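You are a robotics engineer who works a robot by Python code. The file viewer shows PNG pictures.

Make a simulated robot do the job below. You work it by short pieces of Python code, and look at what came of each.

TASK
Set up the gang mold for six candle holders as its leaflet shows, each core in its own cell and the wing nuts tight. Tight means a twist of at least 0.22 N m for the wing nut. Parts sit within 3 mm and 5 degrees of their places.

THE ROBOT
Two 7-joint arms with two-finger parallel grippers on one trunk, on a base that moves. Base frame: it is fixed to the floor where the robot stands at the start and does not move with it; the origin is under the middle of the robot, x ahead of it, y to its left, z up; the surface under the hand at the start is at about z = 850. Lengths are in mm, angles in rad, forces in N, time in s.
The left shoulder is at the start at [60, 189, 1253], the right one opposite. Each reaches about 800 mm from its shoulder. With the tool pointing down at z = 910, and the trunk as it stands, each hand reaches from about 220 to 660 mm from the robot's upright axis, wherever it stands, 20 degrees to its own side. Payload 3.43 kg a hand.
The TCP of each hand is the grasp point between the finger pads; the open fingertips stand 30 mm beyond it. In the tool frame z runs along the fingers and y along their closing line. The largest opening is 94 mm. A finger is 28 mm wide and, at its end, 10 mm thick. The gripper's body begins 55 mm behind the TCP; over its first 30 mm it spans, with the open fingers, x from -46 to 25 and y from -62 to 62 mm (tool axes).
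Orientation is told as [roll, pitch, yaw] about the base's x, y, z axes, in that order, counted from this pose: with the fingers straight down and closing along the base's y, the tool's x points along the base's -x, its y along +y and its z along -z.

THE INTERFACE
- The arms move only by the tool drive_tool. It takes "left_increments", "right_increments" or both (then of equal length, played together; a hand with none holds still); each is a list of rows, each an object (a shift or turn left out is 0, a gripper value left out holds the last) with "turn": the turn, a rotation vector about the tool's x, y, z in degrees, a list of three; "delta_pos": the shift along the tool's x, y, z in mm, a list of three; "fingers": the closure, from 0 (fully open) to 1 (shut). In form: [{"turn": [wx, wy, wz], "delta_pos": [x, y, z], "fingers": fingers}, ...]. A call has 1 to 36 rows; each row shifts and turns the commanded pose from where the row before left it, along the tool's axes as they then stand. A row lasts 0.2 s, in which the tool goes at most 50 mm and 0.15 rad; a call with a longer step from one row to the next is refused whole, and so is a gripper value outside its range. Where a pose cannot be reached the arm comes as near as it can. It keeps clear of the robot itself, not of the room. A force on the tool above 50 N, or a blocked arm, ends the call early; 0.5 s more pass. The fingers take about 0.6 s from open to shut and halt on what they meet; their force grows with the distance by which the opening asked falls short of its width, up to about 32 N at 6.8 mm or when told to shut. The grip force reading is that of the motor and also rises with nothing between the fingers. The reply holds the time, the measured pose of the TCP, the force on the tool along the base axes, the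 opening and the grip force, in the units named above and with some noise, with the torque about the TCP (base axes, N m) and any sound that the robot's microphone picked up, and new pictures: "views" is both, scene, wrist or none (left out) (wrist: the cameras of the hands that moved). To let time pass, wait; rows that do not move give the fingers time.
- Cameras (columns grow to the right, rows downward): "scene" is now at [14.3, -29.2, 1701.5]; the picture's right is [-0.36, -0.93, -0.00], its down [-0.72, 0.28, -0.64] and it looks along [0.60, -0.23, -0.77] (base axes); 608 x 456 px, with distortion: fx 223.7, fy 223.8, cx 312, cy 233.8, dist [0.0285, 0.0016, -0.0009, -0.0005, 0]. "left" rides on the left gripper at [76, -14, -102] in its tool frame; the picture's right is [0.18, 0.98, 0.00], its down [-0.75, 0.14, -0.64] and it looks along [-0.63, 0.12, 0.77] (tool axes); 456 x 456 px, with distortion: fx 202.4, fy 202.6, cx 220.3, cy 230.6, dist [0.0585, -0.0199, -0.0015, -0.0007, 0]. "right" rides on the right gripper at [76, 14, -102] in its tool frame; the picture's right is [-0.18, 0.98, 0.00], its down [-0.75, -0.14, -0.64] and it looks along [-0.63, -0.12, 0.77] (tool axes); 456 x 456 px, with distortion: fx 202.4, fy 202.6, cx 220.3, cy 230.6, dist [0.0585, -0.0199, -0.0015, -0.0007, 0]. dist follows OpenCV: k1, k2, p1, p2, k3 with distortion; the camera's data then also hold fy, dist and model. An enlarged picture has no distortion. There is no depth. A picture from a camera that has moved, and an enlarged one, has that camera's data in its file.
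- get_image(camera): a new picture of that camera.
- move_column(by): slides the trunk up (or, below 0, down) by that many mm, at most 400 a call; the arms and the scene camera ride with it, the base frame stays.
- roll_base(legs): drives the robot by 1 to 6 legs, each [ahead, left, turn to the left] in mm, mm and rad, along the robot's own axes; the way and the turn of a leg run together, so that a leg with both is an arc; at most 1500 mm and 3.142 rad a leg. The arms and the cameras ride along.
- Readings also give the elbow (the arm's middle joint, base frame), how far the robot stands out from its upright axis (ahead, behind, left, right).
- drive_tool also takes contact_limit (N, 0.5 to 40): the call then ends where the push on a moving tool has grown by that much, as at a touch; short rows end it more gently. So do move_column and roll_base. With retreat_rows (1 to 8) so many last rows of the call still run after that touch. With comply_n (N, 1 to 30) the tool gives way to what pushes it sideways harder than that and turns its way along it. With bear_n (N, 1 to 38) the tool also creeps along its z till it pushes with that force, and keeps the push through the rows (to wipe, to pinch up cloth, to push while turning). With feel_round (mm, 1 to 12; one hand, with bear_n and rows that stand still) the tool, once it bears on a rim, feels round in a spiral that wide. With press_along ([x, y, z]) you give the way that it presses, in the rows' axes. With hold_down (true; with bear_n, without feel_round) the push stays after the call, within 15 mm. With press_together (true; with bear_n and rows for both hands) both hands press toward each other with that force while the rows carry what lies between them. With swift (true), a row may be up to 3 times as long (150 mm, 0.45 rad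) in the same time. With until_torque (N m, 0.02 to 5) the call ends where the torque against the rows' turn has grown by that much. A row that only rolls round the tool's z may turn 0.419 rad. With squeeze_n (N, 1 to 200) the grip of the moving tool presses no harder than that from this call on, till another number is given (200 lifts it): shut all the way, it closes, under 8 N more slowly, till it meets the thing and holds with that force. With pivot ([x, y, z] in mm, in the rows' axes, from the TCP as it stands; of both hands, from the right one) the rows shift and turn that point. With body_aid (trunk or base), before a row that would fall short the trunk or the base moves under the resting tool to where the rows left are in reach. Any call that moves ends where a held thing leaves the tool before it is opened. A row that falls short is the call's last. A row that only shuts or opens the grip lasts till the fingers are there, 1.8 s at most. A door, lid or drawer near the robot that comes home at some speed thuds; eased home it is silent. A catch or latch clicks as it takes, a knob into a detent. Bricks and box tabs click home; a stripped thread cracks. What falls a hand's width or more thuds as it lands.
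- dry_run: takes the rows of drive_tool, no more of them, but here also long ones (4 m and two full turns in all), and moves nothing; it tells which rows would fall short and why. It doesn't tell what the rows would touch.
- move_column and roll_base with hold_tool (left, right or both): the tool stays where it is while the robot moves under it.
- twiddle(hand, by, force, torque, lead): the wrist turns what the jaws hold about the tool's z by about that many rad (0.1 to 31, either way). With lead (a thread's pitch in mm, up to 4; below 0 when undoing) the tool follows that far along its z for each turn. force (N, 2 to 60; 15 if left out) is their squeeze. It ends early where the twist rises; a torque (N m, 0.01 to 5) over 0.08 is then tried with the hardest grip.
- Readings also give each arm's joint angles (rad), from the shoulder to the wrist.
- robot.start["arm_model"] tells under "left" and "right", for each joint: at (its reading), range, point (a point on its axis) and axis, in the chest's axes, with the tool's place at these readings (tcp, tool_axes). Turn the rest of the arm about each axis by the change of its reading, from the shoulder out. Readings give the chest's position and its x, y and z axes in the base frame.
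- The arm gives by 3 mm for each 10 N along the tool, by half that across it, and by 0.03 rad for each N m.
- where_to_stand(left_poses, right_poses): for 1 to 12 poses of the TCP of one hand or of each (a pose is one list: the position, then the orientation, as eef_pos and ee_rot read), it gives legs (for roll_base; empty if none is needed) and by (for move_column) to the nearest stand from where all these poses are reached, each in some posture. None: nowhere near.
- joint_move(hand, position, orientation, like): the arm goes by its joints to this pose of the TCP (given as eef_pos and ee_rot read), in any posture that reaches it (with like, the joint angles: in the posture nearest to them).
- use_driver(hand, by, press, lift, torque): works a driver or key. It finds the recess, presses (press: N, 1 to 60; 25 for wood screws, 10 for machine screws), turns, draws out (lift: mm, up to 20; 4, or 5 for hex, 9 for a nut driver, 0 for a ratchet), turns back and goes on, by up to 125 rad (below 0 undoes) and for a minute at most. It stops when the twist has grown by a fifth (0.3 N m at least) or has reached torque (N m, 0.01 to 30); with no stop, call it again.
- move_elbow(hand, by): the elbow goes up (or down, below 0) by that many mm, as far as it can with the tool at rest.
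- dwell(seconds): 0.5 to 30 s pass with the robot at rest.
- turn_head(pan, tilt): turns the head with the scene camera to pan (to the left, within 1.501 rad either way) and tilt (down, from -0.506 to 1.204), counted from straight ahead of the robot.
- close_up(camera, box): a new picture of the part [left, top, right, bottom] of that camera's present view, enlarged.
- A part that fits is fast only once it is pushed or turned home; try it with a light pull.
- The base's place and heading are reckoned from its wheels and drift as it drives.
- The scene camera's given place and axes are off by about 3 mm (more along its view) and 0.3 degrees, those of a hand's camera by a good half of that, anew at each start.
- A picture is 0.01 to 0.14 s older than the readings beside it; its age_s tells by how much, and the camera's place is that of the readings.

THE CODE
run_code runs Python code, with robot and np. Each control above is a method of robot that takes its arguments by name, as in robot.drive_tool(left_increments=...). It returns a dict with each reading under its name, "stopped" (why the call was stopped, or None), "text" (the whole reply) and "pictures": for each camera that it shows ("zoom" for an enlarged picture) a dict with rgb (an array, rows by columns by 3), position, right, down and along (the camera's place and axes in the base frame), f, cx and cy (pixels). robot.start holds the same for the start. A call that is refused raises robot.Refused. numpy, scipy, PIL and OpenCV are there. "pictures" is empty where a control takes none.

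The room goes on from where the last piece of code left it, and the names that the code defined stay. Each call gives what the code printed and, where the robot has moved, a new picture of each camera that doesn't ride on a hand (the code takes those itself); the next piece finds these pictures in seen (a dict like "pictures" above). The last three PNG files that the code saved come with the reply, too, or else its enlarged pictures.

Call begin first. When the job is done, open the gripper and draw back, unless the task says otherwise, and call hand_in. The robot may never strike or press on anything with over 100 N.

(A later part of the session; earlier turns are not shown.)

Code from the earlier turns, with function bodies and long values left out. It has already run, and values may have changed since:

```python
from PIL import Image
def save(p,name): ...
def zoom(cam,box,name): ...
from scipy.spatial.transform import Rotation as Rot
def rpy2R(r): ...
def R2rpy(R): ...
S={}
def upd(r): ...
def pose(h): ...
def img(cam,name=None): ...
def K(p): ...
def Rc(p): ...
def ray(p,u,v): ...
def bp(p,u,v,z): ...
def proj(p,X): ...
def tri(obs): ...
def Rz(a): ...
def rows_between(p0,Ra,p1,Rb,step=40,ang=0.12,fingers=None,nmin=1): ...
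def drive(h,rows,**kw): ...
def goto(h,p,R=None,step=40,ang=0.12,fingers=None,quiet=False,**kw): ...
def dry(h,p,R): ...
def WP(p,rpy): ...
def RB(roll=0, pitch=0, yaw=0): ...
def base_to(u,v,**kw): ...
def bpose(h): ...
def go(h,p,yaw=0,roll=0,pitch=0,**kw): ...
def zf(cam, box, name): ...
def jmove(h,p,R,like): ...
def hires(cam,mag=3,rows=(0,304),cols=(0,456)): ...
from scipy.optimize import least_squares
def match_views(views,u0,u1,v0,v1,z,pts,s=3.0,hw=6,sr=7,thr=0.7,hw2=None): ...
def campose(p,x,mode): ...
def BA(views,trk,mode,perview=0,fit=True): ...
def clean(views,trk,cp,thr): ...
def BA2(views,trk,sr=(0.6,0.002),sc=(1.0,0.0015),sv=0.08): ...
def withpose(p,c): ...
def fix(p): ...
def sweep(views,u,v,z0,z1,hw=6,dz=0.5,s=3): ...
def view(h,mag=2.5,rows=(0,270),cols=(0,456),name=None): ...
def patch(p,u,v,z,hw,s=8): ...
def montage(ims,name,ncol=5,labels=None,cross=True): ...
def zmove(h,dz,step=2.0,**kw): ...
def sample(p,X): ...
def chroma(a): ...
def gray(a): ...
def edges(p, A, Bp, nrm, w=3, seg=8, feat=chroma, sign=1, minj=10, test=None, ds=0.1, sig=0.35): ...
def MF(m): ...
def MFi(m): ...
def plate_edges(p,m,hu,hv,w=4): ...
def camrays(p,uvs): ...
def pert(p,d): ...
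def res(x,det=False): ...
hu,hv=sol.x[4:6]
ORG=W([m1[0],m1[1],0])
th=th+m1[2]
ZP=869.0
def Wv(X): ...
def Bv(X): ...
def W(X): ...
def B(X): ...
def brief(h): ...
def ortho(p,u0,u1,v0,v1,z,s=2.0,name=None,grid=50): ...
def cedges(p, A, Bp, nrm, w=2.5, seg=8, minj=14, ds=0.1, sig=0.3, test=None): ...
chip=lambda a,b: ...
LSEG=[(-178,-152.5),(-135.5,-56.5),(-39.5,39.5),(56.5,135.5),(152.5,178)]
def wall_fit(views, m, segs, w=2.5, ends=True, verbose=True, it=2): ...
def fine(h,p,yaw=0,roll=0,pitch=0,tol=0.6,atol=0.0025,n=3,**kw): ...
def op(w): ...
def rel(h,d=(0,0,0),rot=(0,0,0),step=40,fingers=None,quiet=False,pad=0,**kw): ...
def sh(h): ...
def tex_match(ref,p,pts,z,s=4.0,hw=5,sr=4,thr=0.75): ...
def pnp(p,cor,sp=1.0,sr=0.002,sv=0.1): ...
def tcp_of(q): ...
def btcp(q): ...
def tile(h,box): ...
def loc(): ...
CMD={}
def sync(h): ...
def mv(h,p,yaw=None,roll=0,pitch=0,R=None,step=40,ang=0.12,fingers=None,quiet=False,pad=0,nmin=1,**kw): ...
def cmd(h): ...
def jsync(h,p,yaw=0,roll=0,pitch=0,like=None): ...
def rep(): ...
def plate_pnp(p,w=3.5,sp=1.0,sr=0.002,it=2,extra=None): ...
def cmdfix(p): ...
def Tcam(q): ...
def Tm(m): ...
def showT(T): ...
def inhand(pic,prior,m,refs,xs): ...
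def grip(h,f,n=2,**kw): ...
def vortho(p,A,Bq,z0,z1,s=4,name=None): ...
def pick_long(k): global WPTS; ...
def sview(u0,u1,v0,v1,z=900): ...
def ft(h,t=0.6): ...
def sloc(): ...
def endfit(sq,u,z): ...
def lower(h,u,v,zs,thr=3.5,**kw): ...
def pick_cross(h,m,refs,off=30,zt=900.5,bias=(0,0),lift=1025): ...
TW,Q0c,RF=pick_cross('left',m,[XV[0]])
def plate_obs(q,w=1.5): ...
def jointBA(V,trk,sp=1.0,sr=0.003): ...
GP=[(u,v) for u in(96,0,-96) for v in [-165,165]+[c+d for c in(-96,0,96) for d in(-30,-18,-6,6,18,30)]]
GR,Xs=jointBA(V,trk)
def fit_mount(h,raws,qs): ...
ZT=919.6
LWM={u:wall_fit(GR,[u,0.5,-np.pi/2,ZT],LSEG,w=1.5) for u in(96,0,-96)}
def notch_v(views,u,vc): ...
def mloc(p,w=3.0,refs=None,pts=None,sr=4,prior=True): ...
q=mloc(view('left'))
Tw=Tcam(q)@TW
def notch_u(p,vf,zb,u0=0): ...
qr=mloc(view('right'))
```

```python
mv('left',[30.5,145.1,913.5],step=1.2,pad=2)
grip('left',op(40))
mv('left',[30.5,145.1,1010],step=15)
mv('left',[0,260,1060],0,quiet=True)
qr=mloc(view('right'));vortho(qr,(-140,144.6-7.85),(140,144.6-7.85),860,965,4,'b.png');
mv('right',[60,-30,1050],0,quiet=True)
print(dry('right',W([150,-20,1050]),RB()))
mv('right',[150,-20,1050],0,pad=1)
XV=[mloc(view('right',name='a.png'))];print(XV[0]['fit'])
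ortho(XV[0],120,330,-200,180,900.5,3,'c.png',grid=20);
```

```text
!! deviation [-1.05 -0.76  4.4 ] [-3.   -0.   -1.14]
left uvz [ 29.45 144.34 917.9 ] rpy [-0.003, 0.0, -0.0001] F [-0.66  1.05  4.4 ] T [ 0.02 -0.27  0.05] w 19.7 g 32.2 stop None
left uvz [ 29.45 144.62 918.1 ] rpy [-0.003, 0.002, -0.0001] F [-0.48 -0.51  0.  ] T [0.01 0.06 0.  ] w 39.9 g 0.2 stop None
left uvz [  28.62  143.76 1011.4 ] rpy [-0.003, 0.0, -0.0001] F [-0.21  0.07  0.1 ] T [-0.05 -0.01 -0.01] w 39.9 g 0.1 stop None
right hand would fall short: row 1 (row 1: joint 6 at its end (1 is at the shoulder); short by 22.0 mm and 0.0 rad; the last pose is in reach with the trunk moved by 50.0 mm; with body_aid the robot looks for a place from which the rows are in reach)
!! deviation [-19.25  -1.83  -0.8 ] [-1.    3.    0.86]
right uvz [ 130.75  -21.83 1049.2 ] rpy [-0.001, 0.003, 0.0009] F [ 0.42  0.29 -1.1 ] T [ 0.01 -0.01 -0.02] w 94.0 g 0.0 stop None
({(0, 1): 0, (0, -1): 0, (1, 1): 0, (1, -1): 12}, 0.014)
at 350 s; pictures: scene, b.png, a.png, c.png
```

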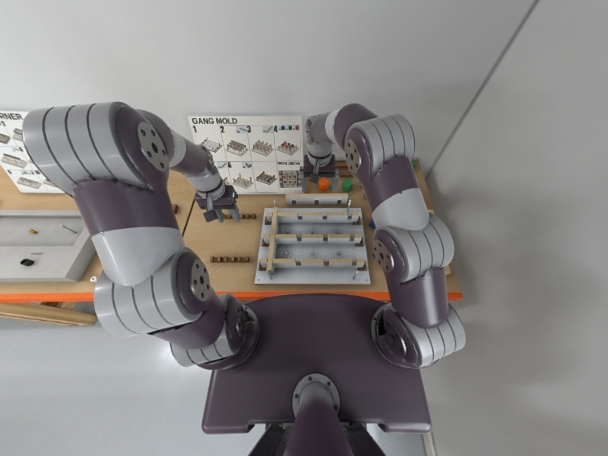

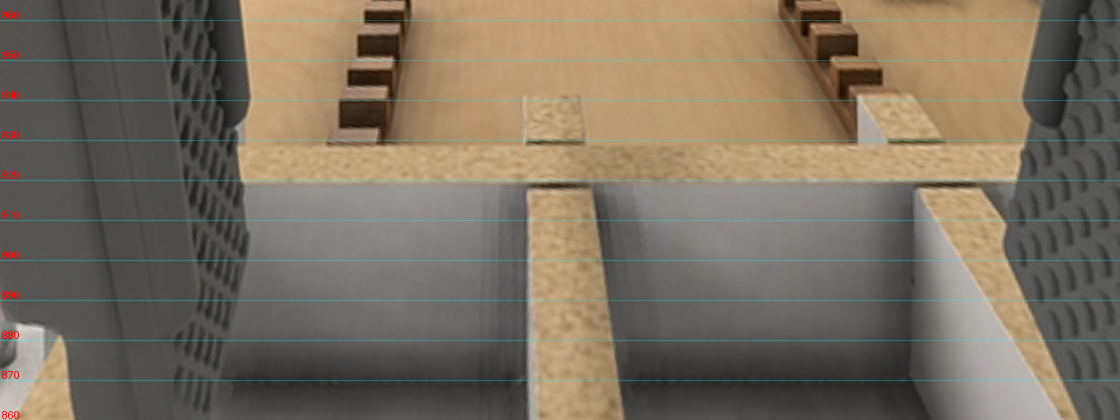

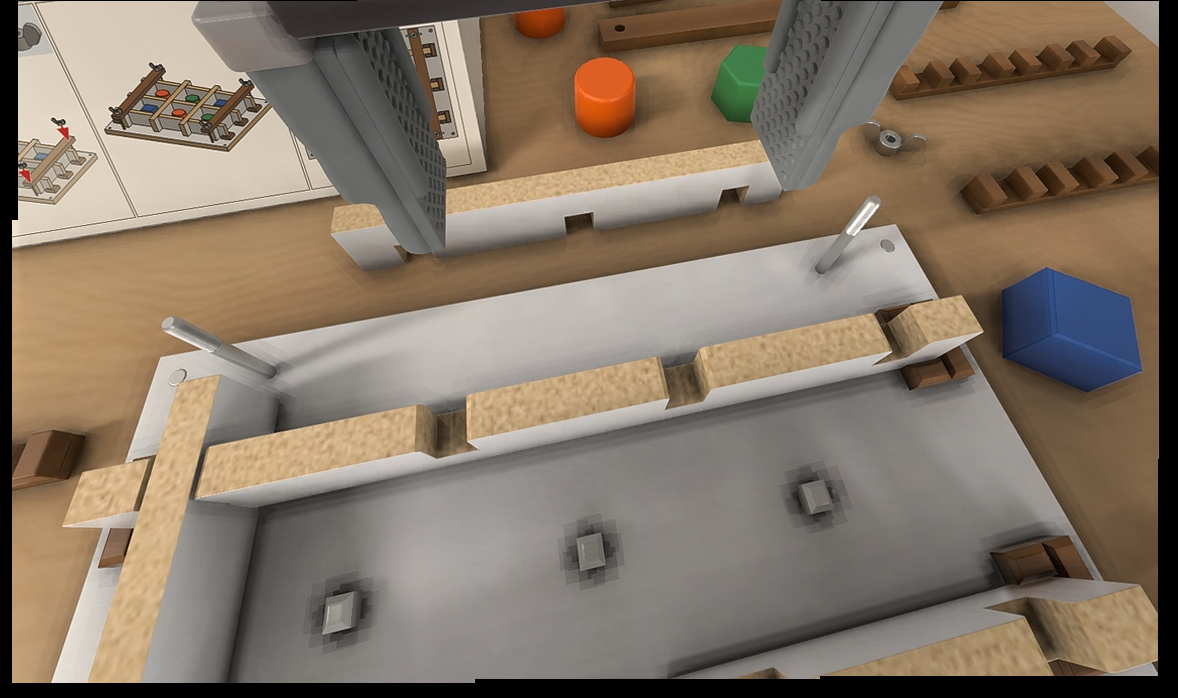

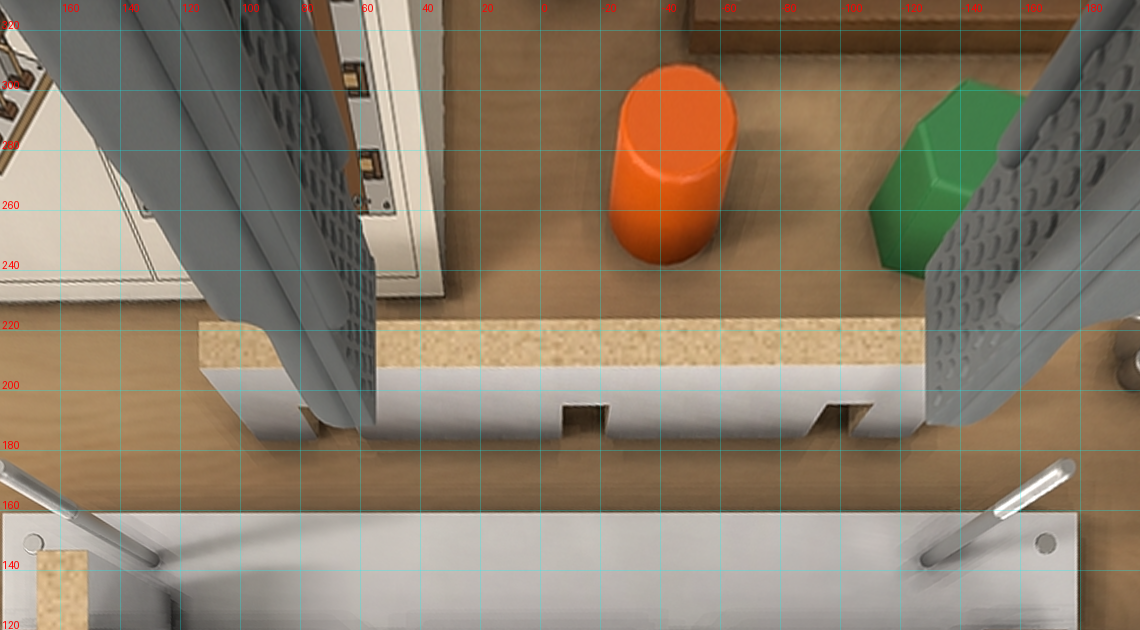

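```python
_mv=mv
def mv(h,p,*a,**kw):
    r=_mv(h,p,*a,**kw);Pm,Rm=pose(h)
    if not r['stopped'] and (np.linalg.norm(Pm-CMD[h][0])>6.5 or np.linalg.norm(Rot.from_matrix(Rm.T@CMD[h][1]).as_rotvec())>0.03):
        print('!! FELL SHORT, resynced',r['text'][-200:]);sync(h)
    return r
sync('right')
mv('right',[20,-250,1050],0,quiet=True)
jsync('right',[-30,-380,1050])
mv('right',[-60,-400,1060],0,pad=1);XV=[cmdfix(view('right',name='a.png'))]
mv('right',[-20,-370,1050],-np.pi/2,pad=1);XV.append(cmdfix(view('right')))
ortho(XV[0],-200,180,-540,-220,900.5,2.5,'b.png',grid=20);ortho(XV[1],-200,180,-540,-220,900.5,2.5,'c.png',grid=20);
```

```text
right uvz [ -30.08 -380.88 1050.5 ] rpy [0.002, 0.002, 0.0019] F [-0.21 -0.08 -0.2 ] T [-0.    0.01  0.02] w 94.0 g 0.1 stop None
[0.546, 0.291, 0.332, 1.869, 0.002, 0.653, -0.541]
right uvz [ -59.67 -400.89 1059.8 ] rpy [-0.001, 0.003, 0.0009] F [-0.49 -0.22 -0.2 ] T [0.01 0.01 0.01] w 94.0 g 0.1 stop None
right uvz [ -20.95 -369.42 1049.4 ] rpy [-0.006, -0.003, -1.5751] F [-0.07 -0.07 -0.1 ] T [ 0.01  0.01 -0.01] w 94.0 g 0.1 stop None
at 359 s; pictures: scene, a.png, b.png, c.png
```

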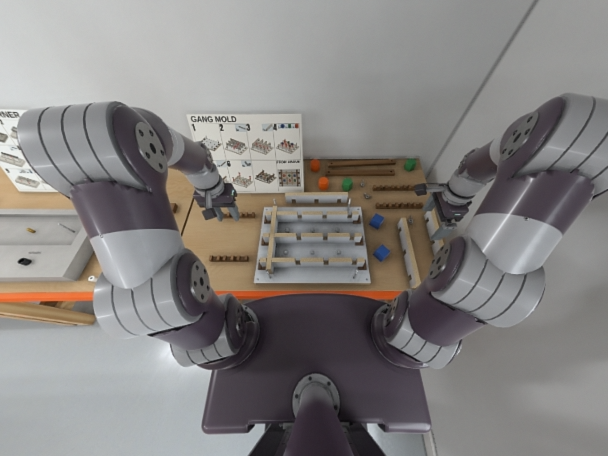

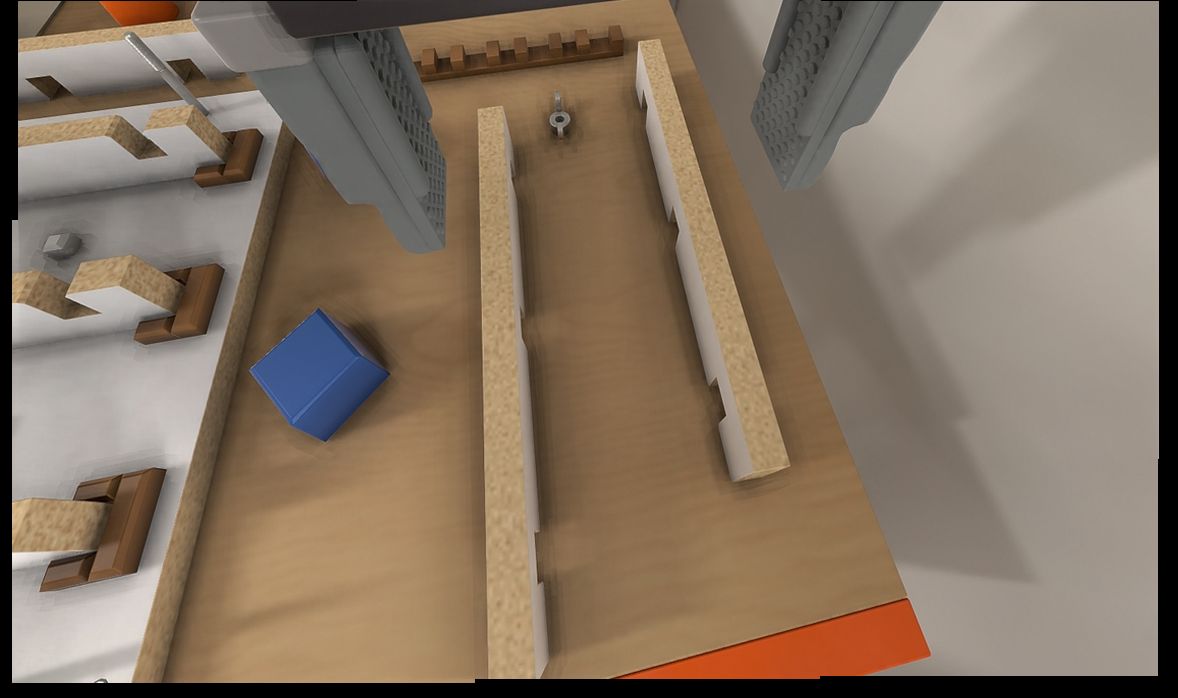

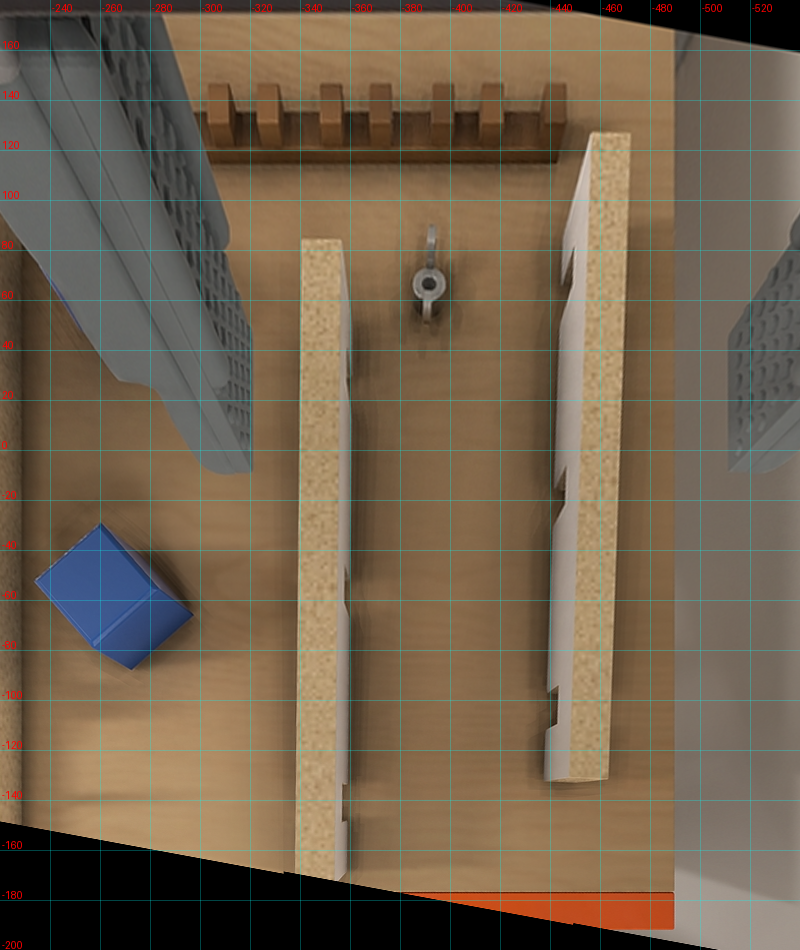

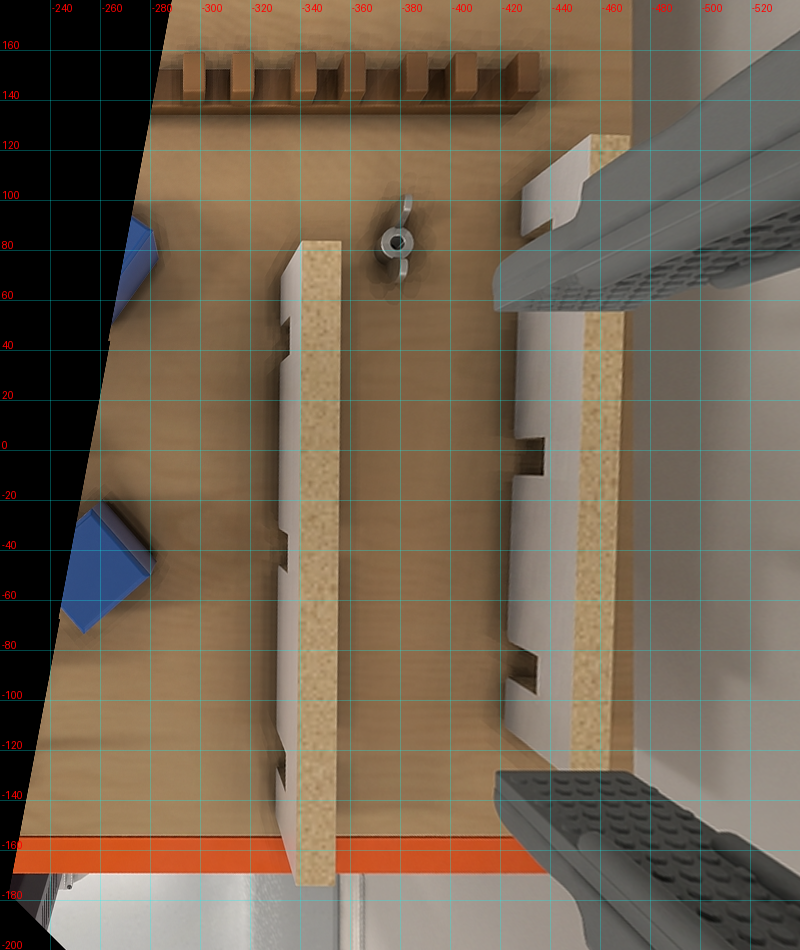

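```python
CL=129;CSEG=[(-CL,CL)]
M2=wall_fit([XV[1]],[-45,-347.3,-0.009,900.5],CSEG);M3=wall_fit([XV[0]],[-2.3,-459.6,-0.034,900.5],CSEG)
mv('right',[-15,-347,1030],0,quiet=True)
TW,Q0c,RF=pick_cross('right',M2,[XV[1]])
def hover_cross(h,TW,vs,off=30,yaw_t=0.003,z=971):
    t=np.array([off-0.3,vs]);yaw=yaw_t
    c,_=cmd(h);mv(h,[*t,c[2]],0.02,quiet=True)
    mv(h,[*t,z+14],yaw+0.02,quiet=True,step=20);mv(h,[*t,z],yaw,pad=1,step=7,quiet=True)
    for i in range(3):
        q=mloc(view(h));Tw=Tcam(q)@TW;X,e=showT(Tw);print(q['fit'],X,e)
        d=np.array([-0.3,vs])-X[:2];dy=yaw_t-e[2]/1000
        if np.abs(d).max()<0.5 and abs(dy)<0.003: break
        if i==2: break
        t=t+d;yaw+=dy*0.7
        mv(h,[*t,z+8],yaw+0.02,quiet=True);mv(h,[*t,z],yaw,pad=1,step=4,quiet=True)
    return t,Tw
t,Tw=hover_cross('right',TW,-48.0)
mv('left',[0,110,1015],-np.pi/2,roll=-0.25,pad=1,fingers=0);print(S['left_joint angles'])
ql=mloc(view('left'));print(ql['fit']);vortho(ql,(-140,Tw[1,3]+7.85),(140,Tw[1,3]+7.85),880,985,4,'b.png');print(notch_u(ql,Tw[1,3]+7.85,Tw[2,3]-50))
```

```text
wall [ -45.16 -347.29] -0.0094 extra half w,l [-0.14  0.01] n 62 2 res [0.01 0.03]
wall [  -2.6  -459.77] -0.0349 extra half w,l [-0.13  0.68] n 62 2 res [0.02 0.04]
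ref (25, 0.023) [ -16.85 -347.72  950.39] [ 1.93  1.22 -9.03] want [ -15.16 -347.58]
right uvz [ -13.02 -348.51  897.1 ] rpy [0.003, 0.0, -0.0111] F [ 0.07 -0.07 -0.1 ] T [-0.01 -0.01  0.  ] w 36.0 g 0.1 stop None
(16, 0.031) (array([ -14.27, -348.59,  896.46]), array([ 0.  ,  0.  , -0.01]))
right uvz [ -13.37 -348.45  897.8 ] rpy [0.003, 0.0, -0.0111] F [-0.63 -0.37 -0.1 ] T [-0.01  0.02  0.01] w 21.0 g 0.2 stop None
right uvz [ -13.45 -348.38  897.8 ] rpy [0.003, 0.0, -0.0111] F [ 1.22 -0.61  0.4 ] T [ 0.01 -0.08  0.02] w 19.9 g 31.9 stop None
right uvz [ -13.82 -347.47  922.5 ] rpy [0.003, 0.0, -0.0111] F [ 0.66 -1.05 -0.9 ] T [-0.01 -0.    0.  ] w 19.9 g 32.0 stop None
right uvz [ -12.93 -349.15 1026.  ] rpy [0.003, 0.0, -0.0111] F [ 0.28  0.01 -1.  ] T [ 0.04 -0.07  0.05] w 19.9 g 32.1 stop None
inhand fit (22, 0.024)
(array([ -44.32, -348.15,  900.25]), array([-1.04, -1.42, -9.57])) [ -45.16 -347.29   -0.01  900.5 ]
(45, 36, 0.054) [ -0.02 -48.81 975.44] [-6.47 -3.07  7.73]
(54, 36, 0.046) [ -0.85 -47.58 975.29] [-8.29 -2.52  2.37]
(52, 36, 0.05) [  0.13 -48.06 975.41] [-0.83 -2.74  2.05]
left uvz [  -1.82  108.67 1016.6 ] rpy [-0.001, -0.249, -1.5691] F [ 0.29 -0.28 -0.3 ] T [ 0.01 -0.03 -0.03] w 93.7 g 0.2 stop None
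[-0.07, 0.155, 0.641, 1.773, 0.447, 0.602, -1.881]
(64, 39, 0.056)
[[ 8.98 -8.08]
 [ 8.94 -8.16]
 [10.69   nan]]
at 385 s; pictures: scene, a.png, b.png
```

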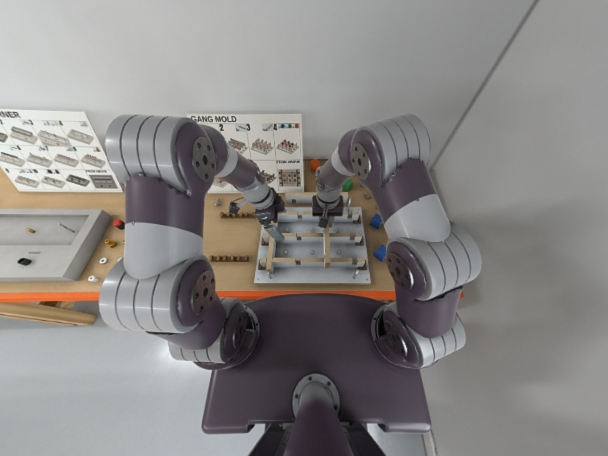

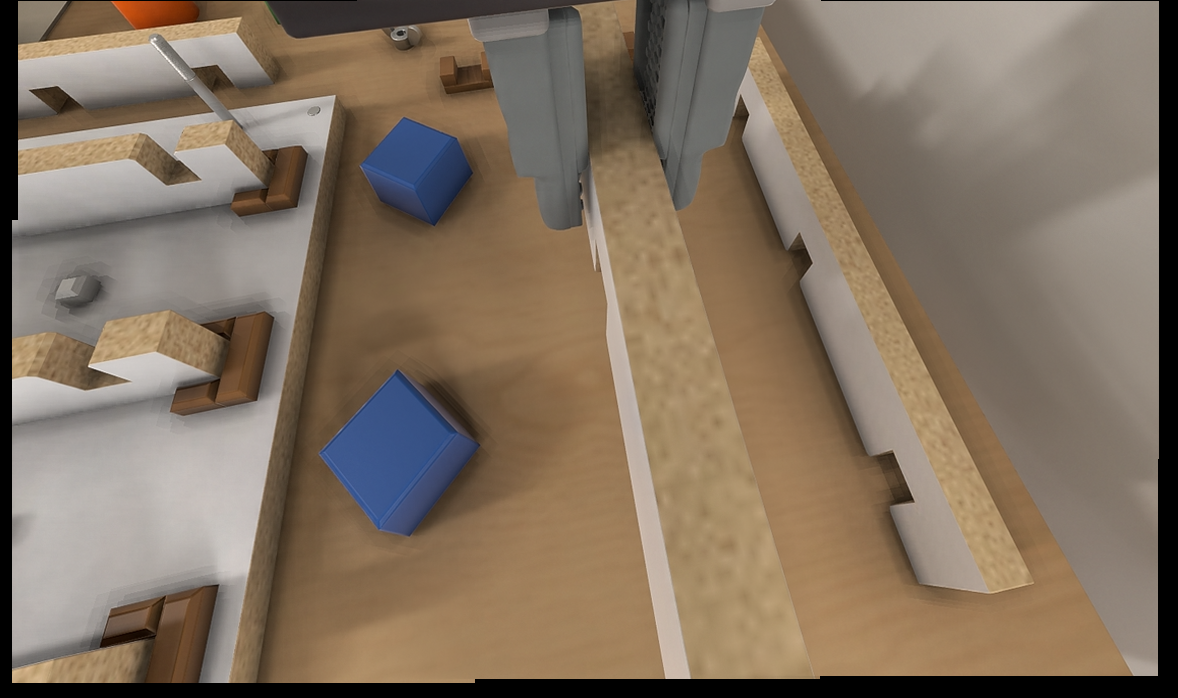

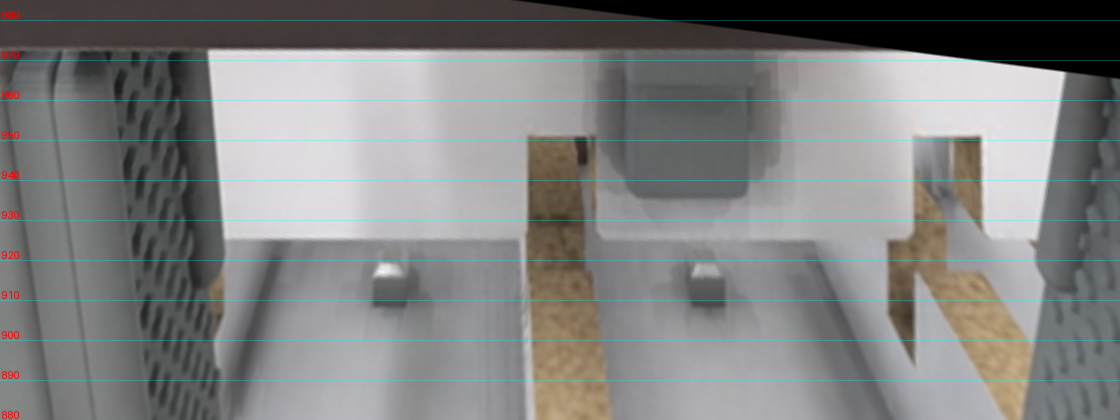

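```python
t=t+[-0.6,0]
mv('right',[*t,950],step=5,contact_limit=5)
ok=lower('right',*t,(944,940,937,932,925,919))
if ok:
    mv('right',[*t,914],step=1.2,pad=2)
    grip('right',op(40))
    mv('right',[*t,1030],step=15)
ql=mloc(view('left'));vortho(ql,(-140,-48+7.85),(140,-48+7.85),860,965,4,'b.png');
```

```text
right uvz [ 30.41 -47.17 951.1 ] rpy [0.002, 0.001, 0.0029] F [ 0.57 -0.27 -1.2 ] T [-0.04 -0.01 -0.04] w 19.9 g 31.9 stop None
944 [ 29.69 -46.48 944.7 ] [0.57 0.01 0.9 ] [-0.01 -0.01  0.07]
940 [ 28.79 -47.56 941.  ] [1.83 0.47 0.4 ] [ 0.   -0.03  0.05]
937 [ 29.84 -47.05 937.9 ] [0.63 0.37 0.9 ] [ 0.   -0.01  0.06]
932 [ 29.59 -48.32 933.2 ] [ 0.64 -0.06  0.7 ] [-0.01 -0.02  0.  ]
925 [ 28.76 -46.29 927.1 ] [ 0.44 -0.84 -0.4 ] [-0.01 -0.03  0.03]
919 [ 28.21 -46.73 920.4 ] [ 1.22 -0.89  1.  ] [-0.03 -0.02  0.  ]
right uvz [ 28.51 -47.57 916.4 ] rpy [0.002, 0.0, 0.0009] F [-0.92 -0.09  2.3 ] T [0.01 0.28 0.01] w 19.9 g 32.0 stop None
right uvz [ 28.43 -47.08 916.6 ] rpy [0.002, 0.001, 0.0009] F [ 0.5  -0.34  0.1 ] T [-0.    0.01 -0.01] w 39.7 g 0.0 stop None
right uvz [  27.08  -46.9  1031.2 ] rpy [0.002, 0.0, 0.0029] F [ 0.01 -0.28  1.  ] T [ 0.01 -0.01  0.  ] w 39.7 g 0.0 stop None
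at 403 s; pictures: scene, b.png
```

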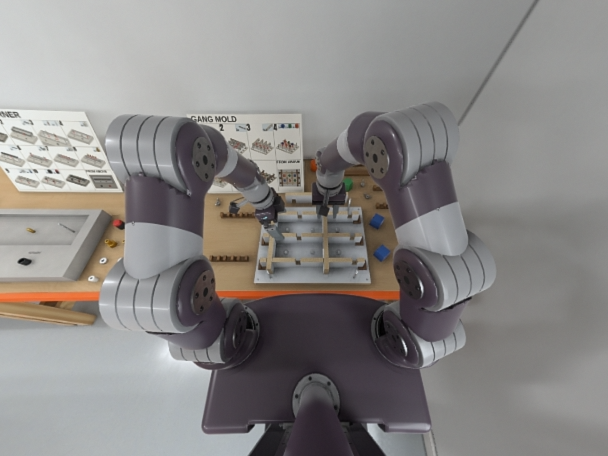

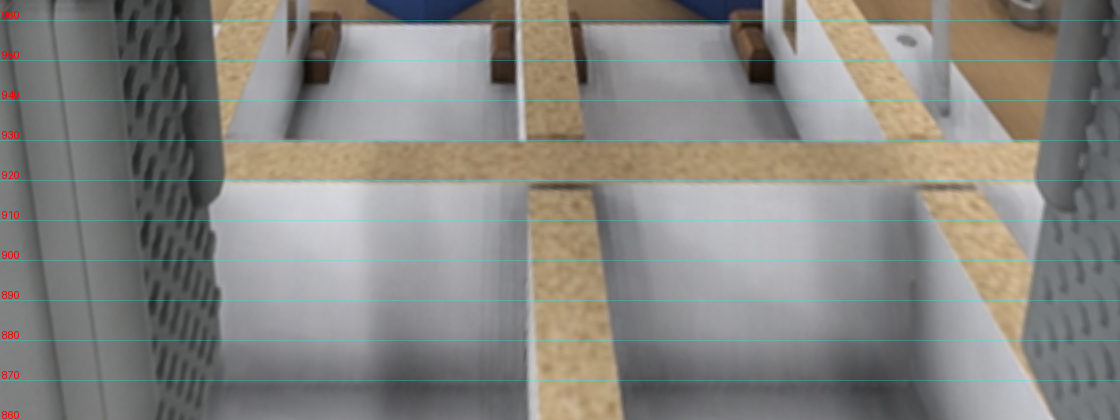

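```python
mv('right',[27,-460,1030],0,quiet=True)
res_=pick_cross('right',M3,[XV[0]])
if res_:
    TW,Q0c,RF=res_
    t,Tw=hover_cross('right',TW,-144.2)
    mv('left',[0,20,1015],-np.pi/2,roll=-0.25,pad=1,fingers=0);print(S['left_joint angles'])
    ql=mloc(view('left'));print(ql['fit']);vortho(ql,(-140,Tw[1,3]+7.85),(140,Tw[1,3]+7.85),880,985,4,'b.png');print(notch_u(ql,Tw[1,3]+7.85,Tw[2,3]-50))
```

```text
ref (22, 0.023) [  27.1  -461.86  950.91] [  2.71   2.51 -32.21] want [  27.38 -460.82]
right uvz [  26.18 -460.55  898.2 ] rpy [0.002, 0.001, -0.0311] F [ 0.86 -0.55  0.9 ] T [ 0.01  0.01 -0.02] w 35.9 g 0.0 stop None
(14, 0.023) (array([  26.82, -460.31,  897.2 ]), array([ 0.  ,  0.  , -0.03]))
right uvz [  26.1  -460.34  897.9 ] rpy [0.004, 0.003, -0.0311] F [0.91 0.38 0.  ] T [ 0.    0.   -0.01] w 20.8 g 0.1 stop None
right uvz [  26.1  -460.34  898.2 ] rpy [0.004, 0.003, -0.0311] F [ 0.21 -0.07 -0.1 ] T [-0.02 -0.04 -0.01] w 20.0 g 32.2 stop None
right uvz [  27.17 -460.67  921.5 ] rpy [0.005, 0.002, -0.0321] F [-0.08  0.21 -2.  ] T [ 0.01 -0.01 -0.02] w 20.0 g 32.1 stop None
right uvz [  27.81 -460.72 1026.8 ] rpy [0.005, 0.002, -0.0321] F [ 0.35  0.22 -1.8 ] T [-0.01 -0.08  0.01] w 20.0 g 32.3 stop None
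inhand fit (22, 0.025)
(array([  -2.38, -459.09,  900.64]), array([  0.98,  -0.67, -34.82])) [  -2.6  -459.77   -0.03  900.5 ]
(45, 37, 0.032) [   0.97 -145.85  976.33] [-1.11  1.2   1.03]
(44, 37, 0.027) [  -0.14 -144.22  976.05] [-1.41  1.7   4.37]
left uvz [  -1.66   17.57 1016.  ] rpy [0.002, -0.249, -1.5661] F [-0.22  0.21  0.  ] T [ 0.04 -0.01  0.02] w 93.7 g 0.2 stop None
[-0.326, 0.218, 0.606, 1.719, 0.45, 0.562, -1.627]
(68, 45, 0.049)
[[ 9.13 -7.86]
 [ 9.05 -7.85]
 [ 9.57   nan]]
at 425 s; pictures: scene, a.png, b.png
```

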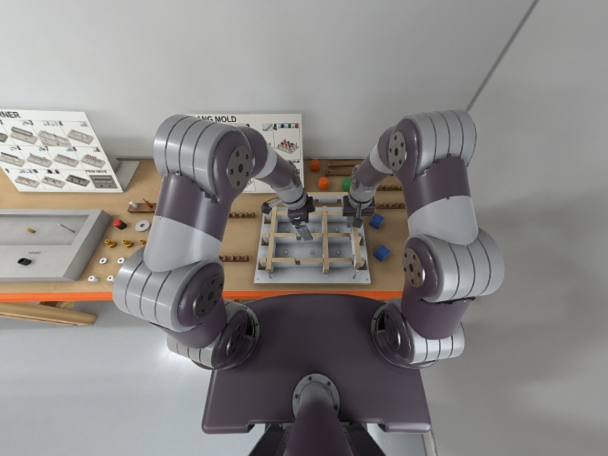

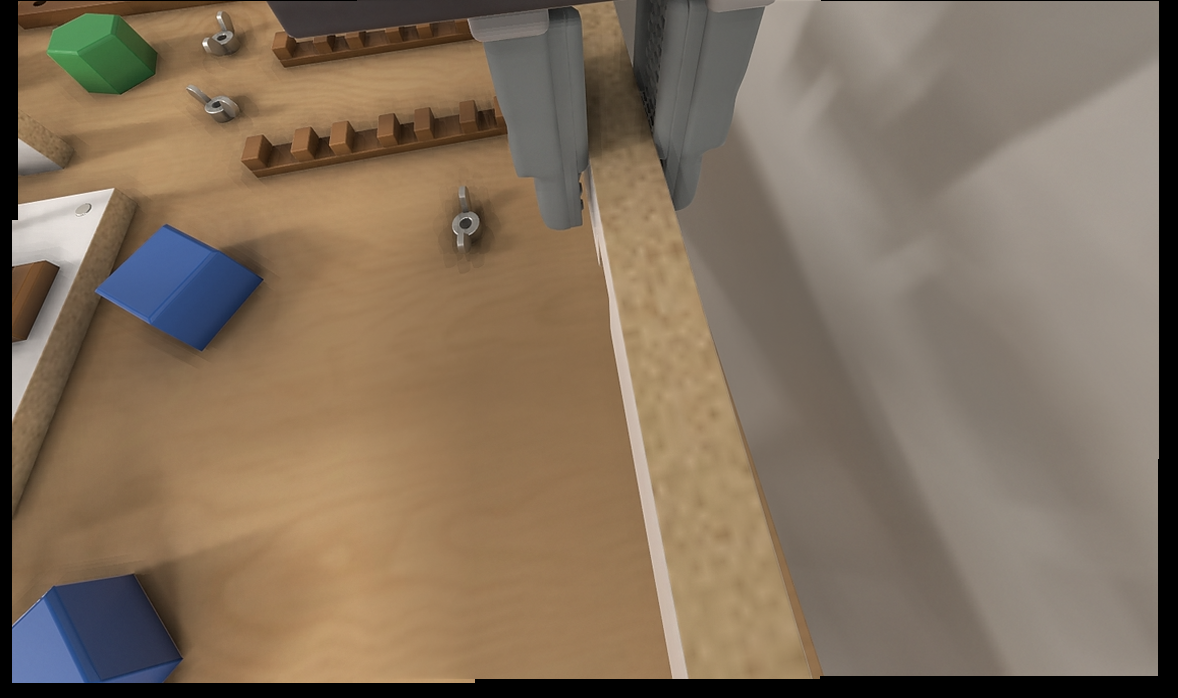

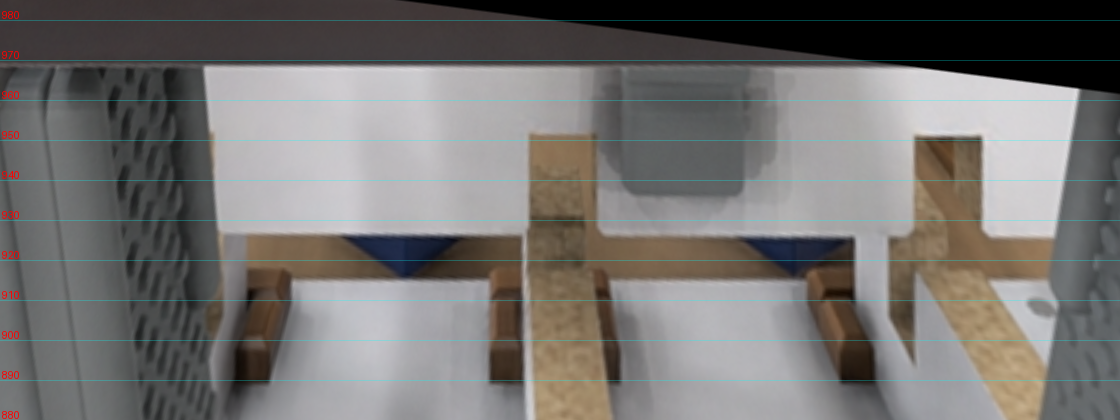

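```python
t=t+[-0.8,0]
mv('right',[*t,950],step=5,contact_limit=5)
ok=lower('right',*t,(944,940,937,932,925,919))
if ok:
    mv('right',[*t,914],step=1.2,pad=2)
    grip('right',op(40))
    mv('right',[*t,1030],step=15)
ql=mloc(view('left'));vortho(ql,(-140,-144.2+7.85),(140,-144.2+7.85),860,965,4,'b.png');
```

```text
right uvz [  28.88 -144.53  951.1 ] rpy [0.002, 0.003, 0.0099] F [-0.07 -0.21 -1.4 ] T [-0.01 -0.06  0.03] w 20.0 g 31.7 stop None
944 [  28.3  -144.12  945.1 ] [ 0.64 -0.06  0.1 ] [ 0.02 -0.01 -0.01]
940 [  27.89 -144.7   941.9 ] [0.41 0.58 0.  ] [ 0.01  0.   -0.01]
937 [  28.84 -142.84  939.2 ] [1.38 1.45 1.1 ] [-0.01  0.15 -0.09]
932 [  25.95 -143.54  933.2 ] [ 0.06  0.64 -0.2 ] [ 0.03  0.   -0.1 ]
925 [  26.94 -143.52  927.8 ] [-0.03  1.27 -0.3 ] [ 0.01  0.   -0.05]
919 [  26.43 -142.75  919.3 ] [0.68 1.29 0.6 ] [ 0.06  0.02 -0.04]
right uvz [  26.73 -143.45  916.1 ] rpy [0.004, -0.002, 0.0049] F [ 2.19 -0.02  1.5 ] T [ 0.02  0.24 -0.11] w 20.0 g 32.2 stop None
right uvz [  27.53 -144.35  915.1 ] rpy [0.004, 0.0, 0.0049] F [ 0.65 -0.62  0.9 ] T [0.03 0.   0.02] w 39.8 g 0.0 stop None
right uvz [  28.19 -142.22 1031.2 ] rpy [0.004, -0.002, 0.0049] F [ 0.27  0.71 -0.6 ] T [0.01 0.03 0.  ] w 39.8 g 0.0 stop None
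at 441 s; pictures: scene, b.png
```

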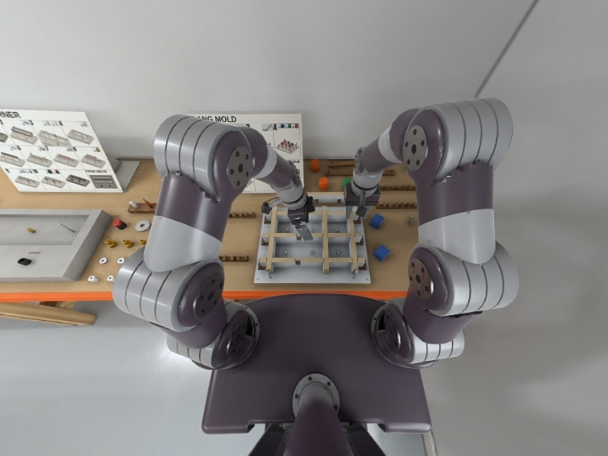

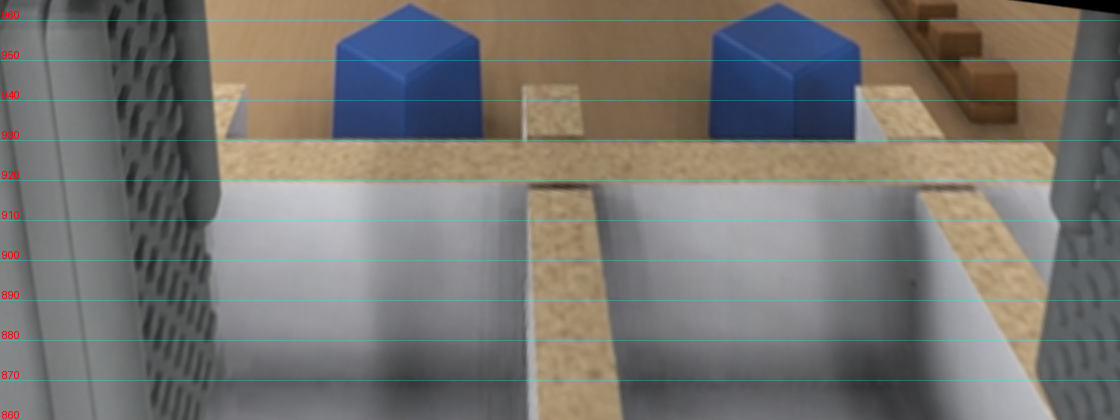

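```python
mv('left',[0,200,1040],0,quiet=True)
mv('right',[20,-170,1040],0,quiet=True,fingers=0)
r=upd(robot.move_column(by=50));print(S['chest position'])
def base_to(u,v,**kw):
    x,y,hd=S['robot x, y, heading']; t=W([u,v,0]); d=Rz(-hd)@(t-[x,y,0]);dt=th-hd
    r=upd(robot.roll_base(legs=[[float(d[0]),float(d[1]),float(dt) if abs(dt)>0.03 else 0.0]],**kw))
    x,y,hd=S['robot x, y, heading']; print('base',B([x,y,0]),round(hd-th,4),S['stopped']);sync('left');sync('right'); return r
STORE=[GR]
def reframe(q,p):
    # q: camera pose found against the mold, p: the same camera by the readings
    global ORG,th
    Rr=Rc(p).T@Rc(q);a=np.arctan2(Rr[1,0],Rr[0,0]);R=Rz(a);d=np.array(p['position'])-R@np.array(q['position']);dz=d[2];d[2]=0
    old=ORG.copy()
    for L in STORE:
        for i,v in enumerate(L): L[i]=withpose(v,(R@np.array(v['position'])+d,Rc(v)@R.T))
    ORG=R@ORG+d;th=th+a;print('reframed by',Bv(ORG-old),round(a*1000,1),'dz',round(dz,2))
def reloc(h,sr=12):
    p=view(h);pf=fix(p);q=mloc(pf,sr=sr,prior=False,w=8)
    print(q['fit'])
    if not isinstance(q['fit'][0],int) or q['fit'][0]<10: print('RELOC FAILED');Image.fromarray(p['rgb'][::-1,::-1]).save('a.png');return None
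    q=mloc(q,prior=False);reframe(q,pf);return p
print(B([*S['robot x, y, heading'][:2],0]))
base_to(-330,0)
jsync('right',[40,-120,1050]);p=reloc('right')
jsync('left',[40,200,1060])
```

```text
[142.4, 63.6, 1229.2]
[-399.1    -6.26    0.  ]
base [-326.17   -0.51    0.  ] 0.0119 None
right uvz [  40.81 -119.43 1050.6 ] rpy [-0.001, -0.001, -0.0041] F [-0.15  0.56  0.2 ] T [-0.01  0.03 -0.02] w 93.7 g 0.0 stop None
[-0.222, 0.204, 0.513, 1.96, -0.002, 0.464, 0.236]
(87, 52, 0.081)
reframed by [-0.01 -0.2   0.  ] 2.2 dz -0.68
left uvz [  39.28  199.64 1060.  ] rpy [0.002, 0.002, -0.0013] F [-0.26 -1.28  0.2 ] T [-0.03 -0.   -0.02] w 93.7 g 0.0 stop None
[0.035, 0.14, 0.552, 1.955, -0.005, 0.494, -0.037]
at 450 s; pictures: scene, 952_zoom.png, 953_zoom.png, 954_zoom.png
```

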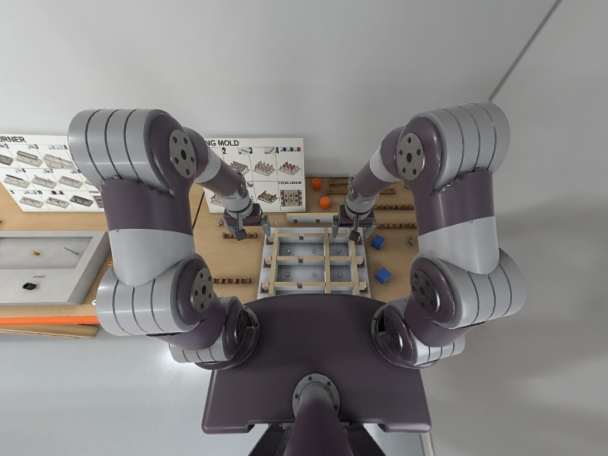

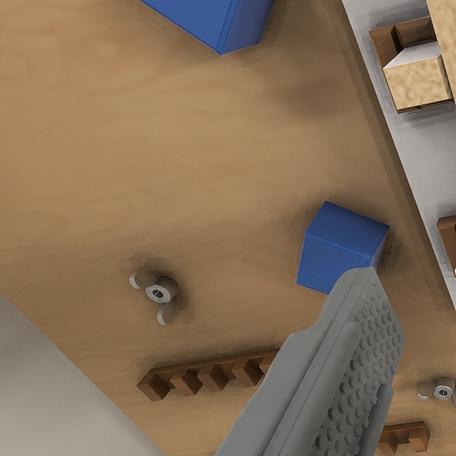

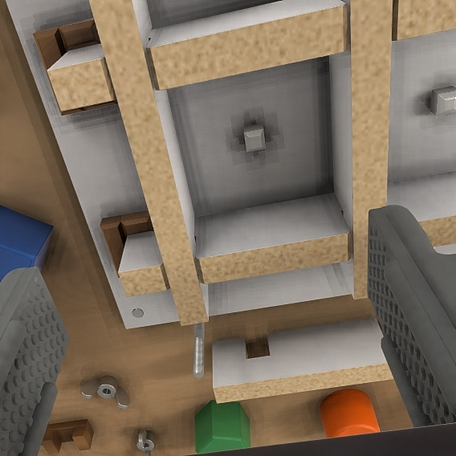

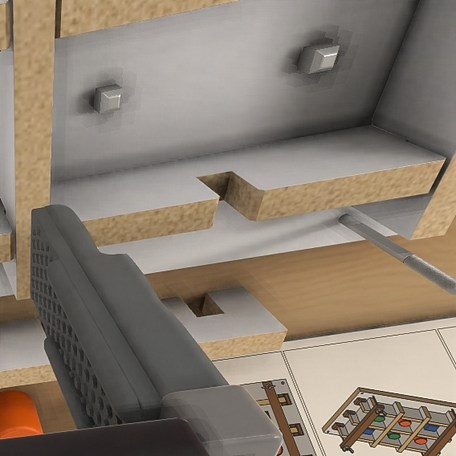

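```python
print(dry('right',W([215,-20,1050]),RB()))
mv('right',[215,-20,1050],0,pad=1);print(S['right_joint angles'])
XV=[mloc(view('right',name='a.png'))];print(XV[0]['fit'])
M4=wall_fit(XV,[216,-15,-np.pi/2,900.5],CSEG,w=4)
ortho(XV[0],120,440,-260,180,900.5,2.5,'c.png',grid=20);
```

```text
every row is in reach
right uvz [ 215.9   -20.02 1050.4 ] rpy [-0.004, 0.0, 0.0007] F [ 0.34  0.79 -0.2 ] T [0.03 0.   0.  ] w 93.7 g 0.0 stop None
[-0.335, 0.831, 0.213, 1.154, -0.003, 0.942, 0.34]
(11, 46, 0.028)
wall [220.36 -15.  ] -1.5666 extra half w,l [0. 0.] n 4 0 res [0.   0.01]
at 453 s; pictures: scene, a.png, c.png
```

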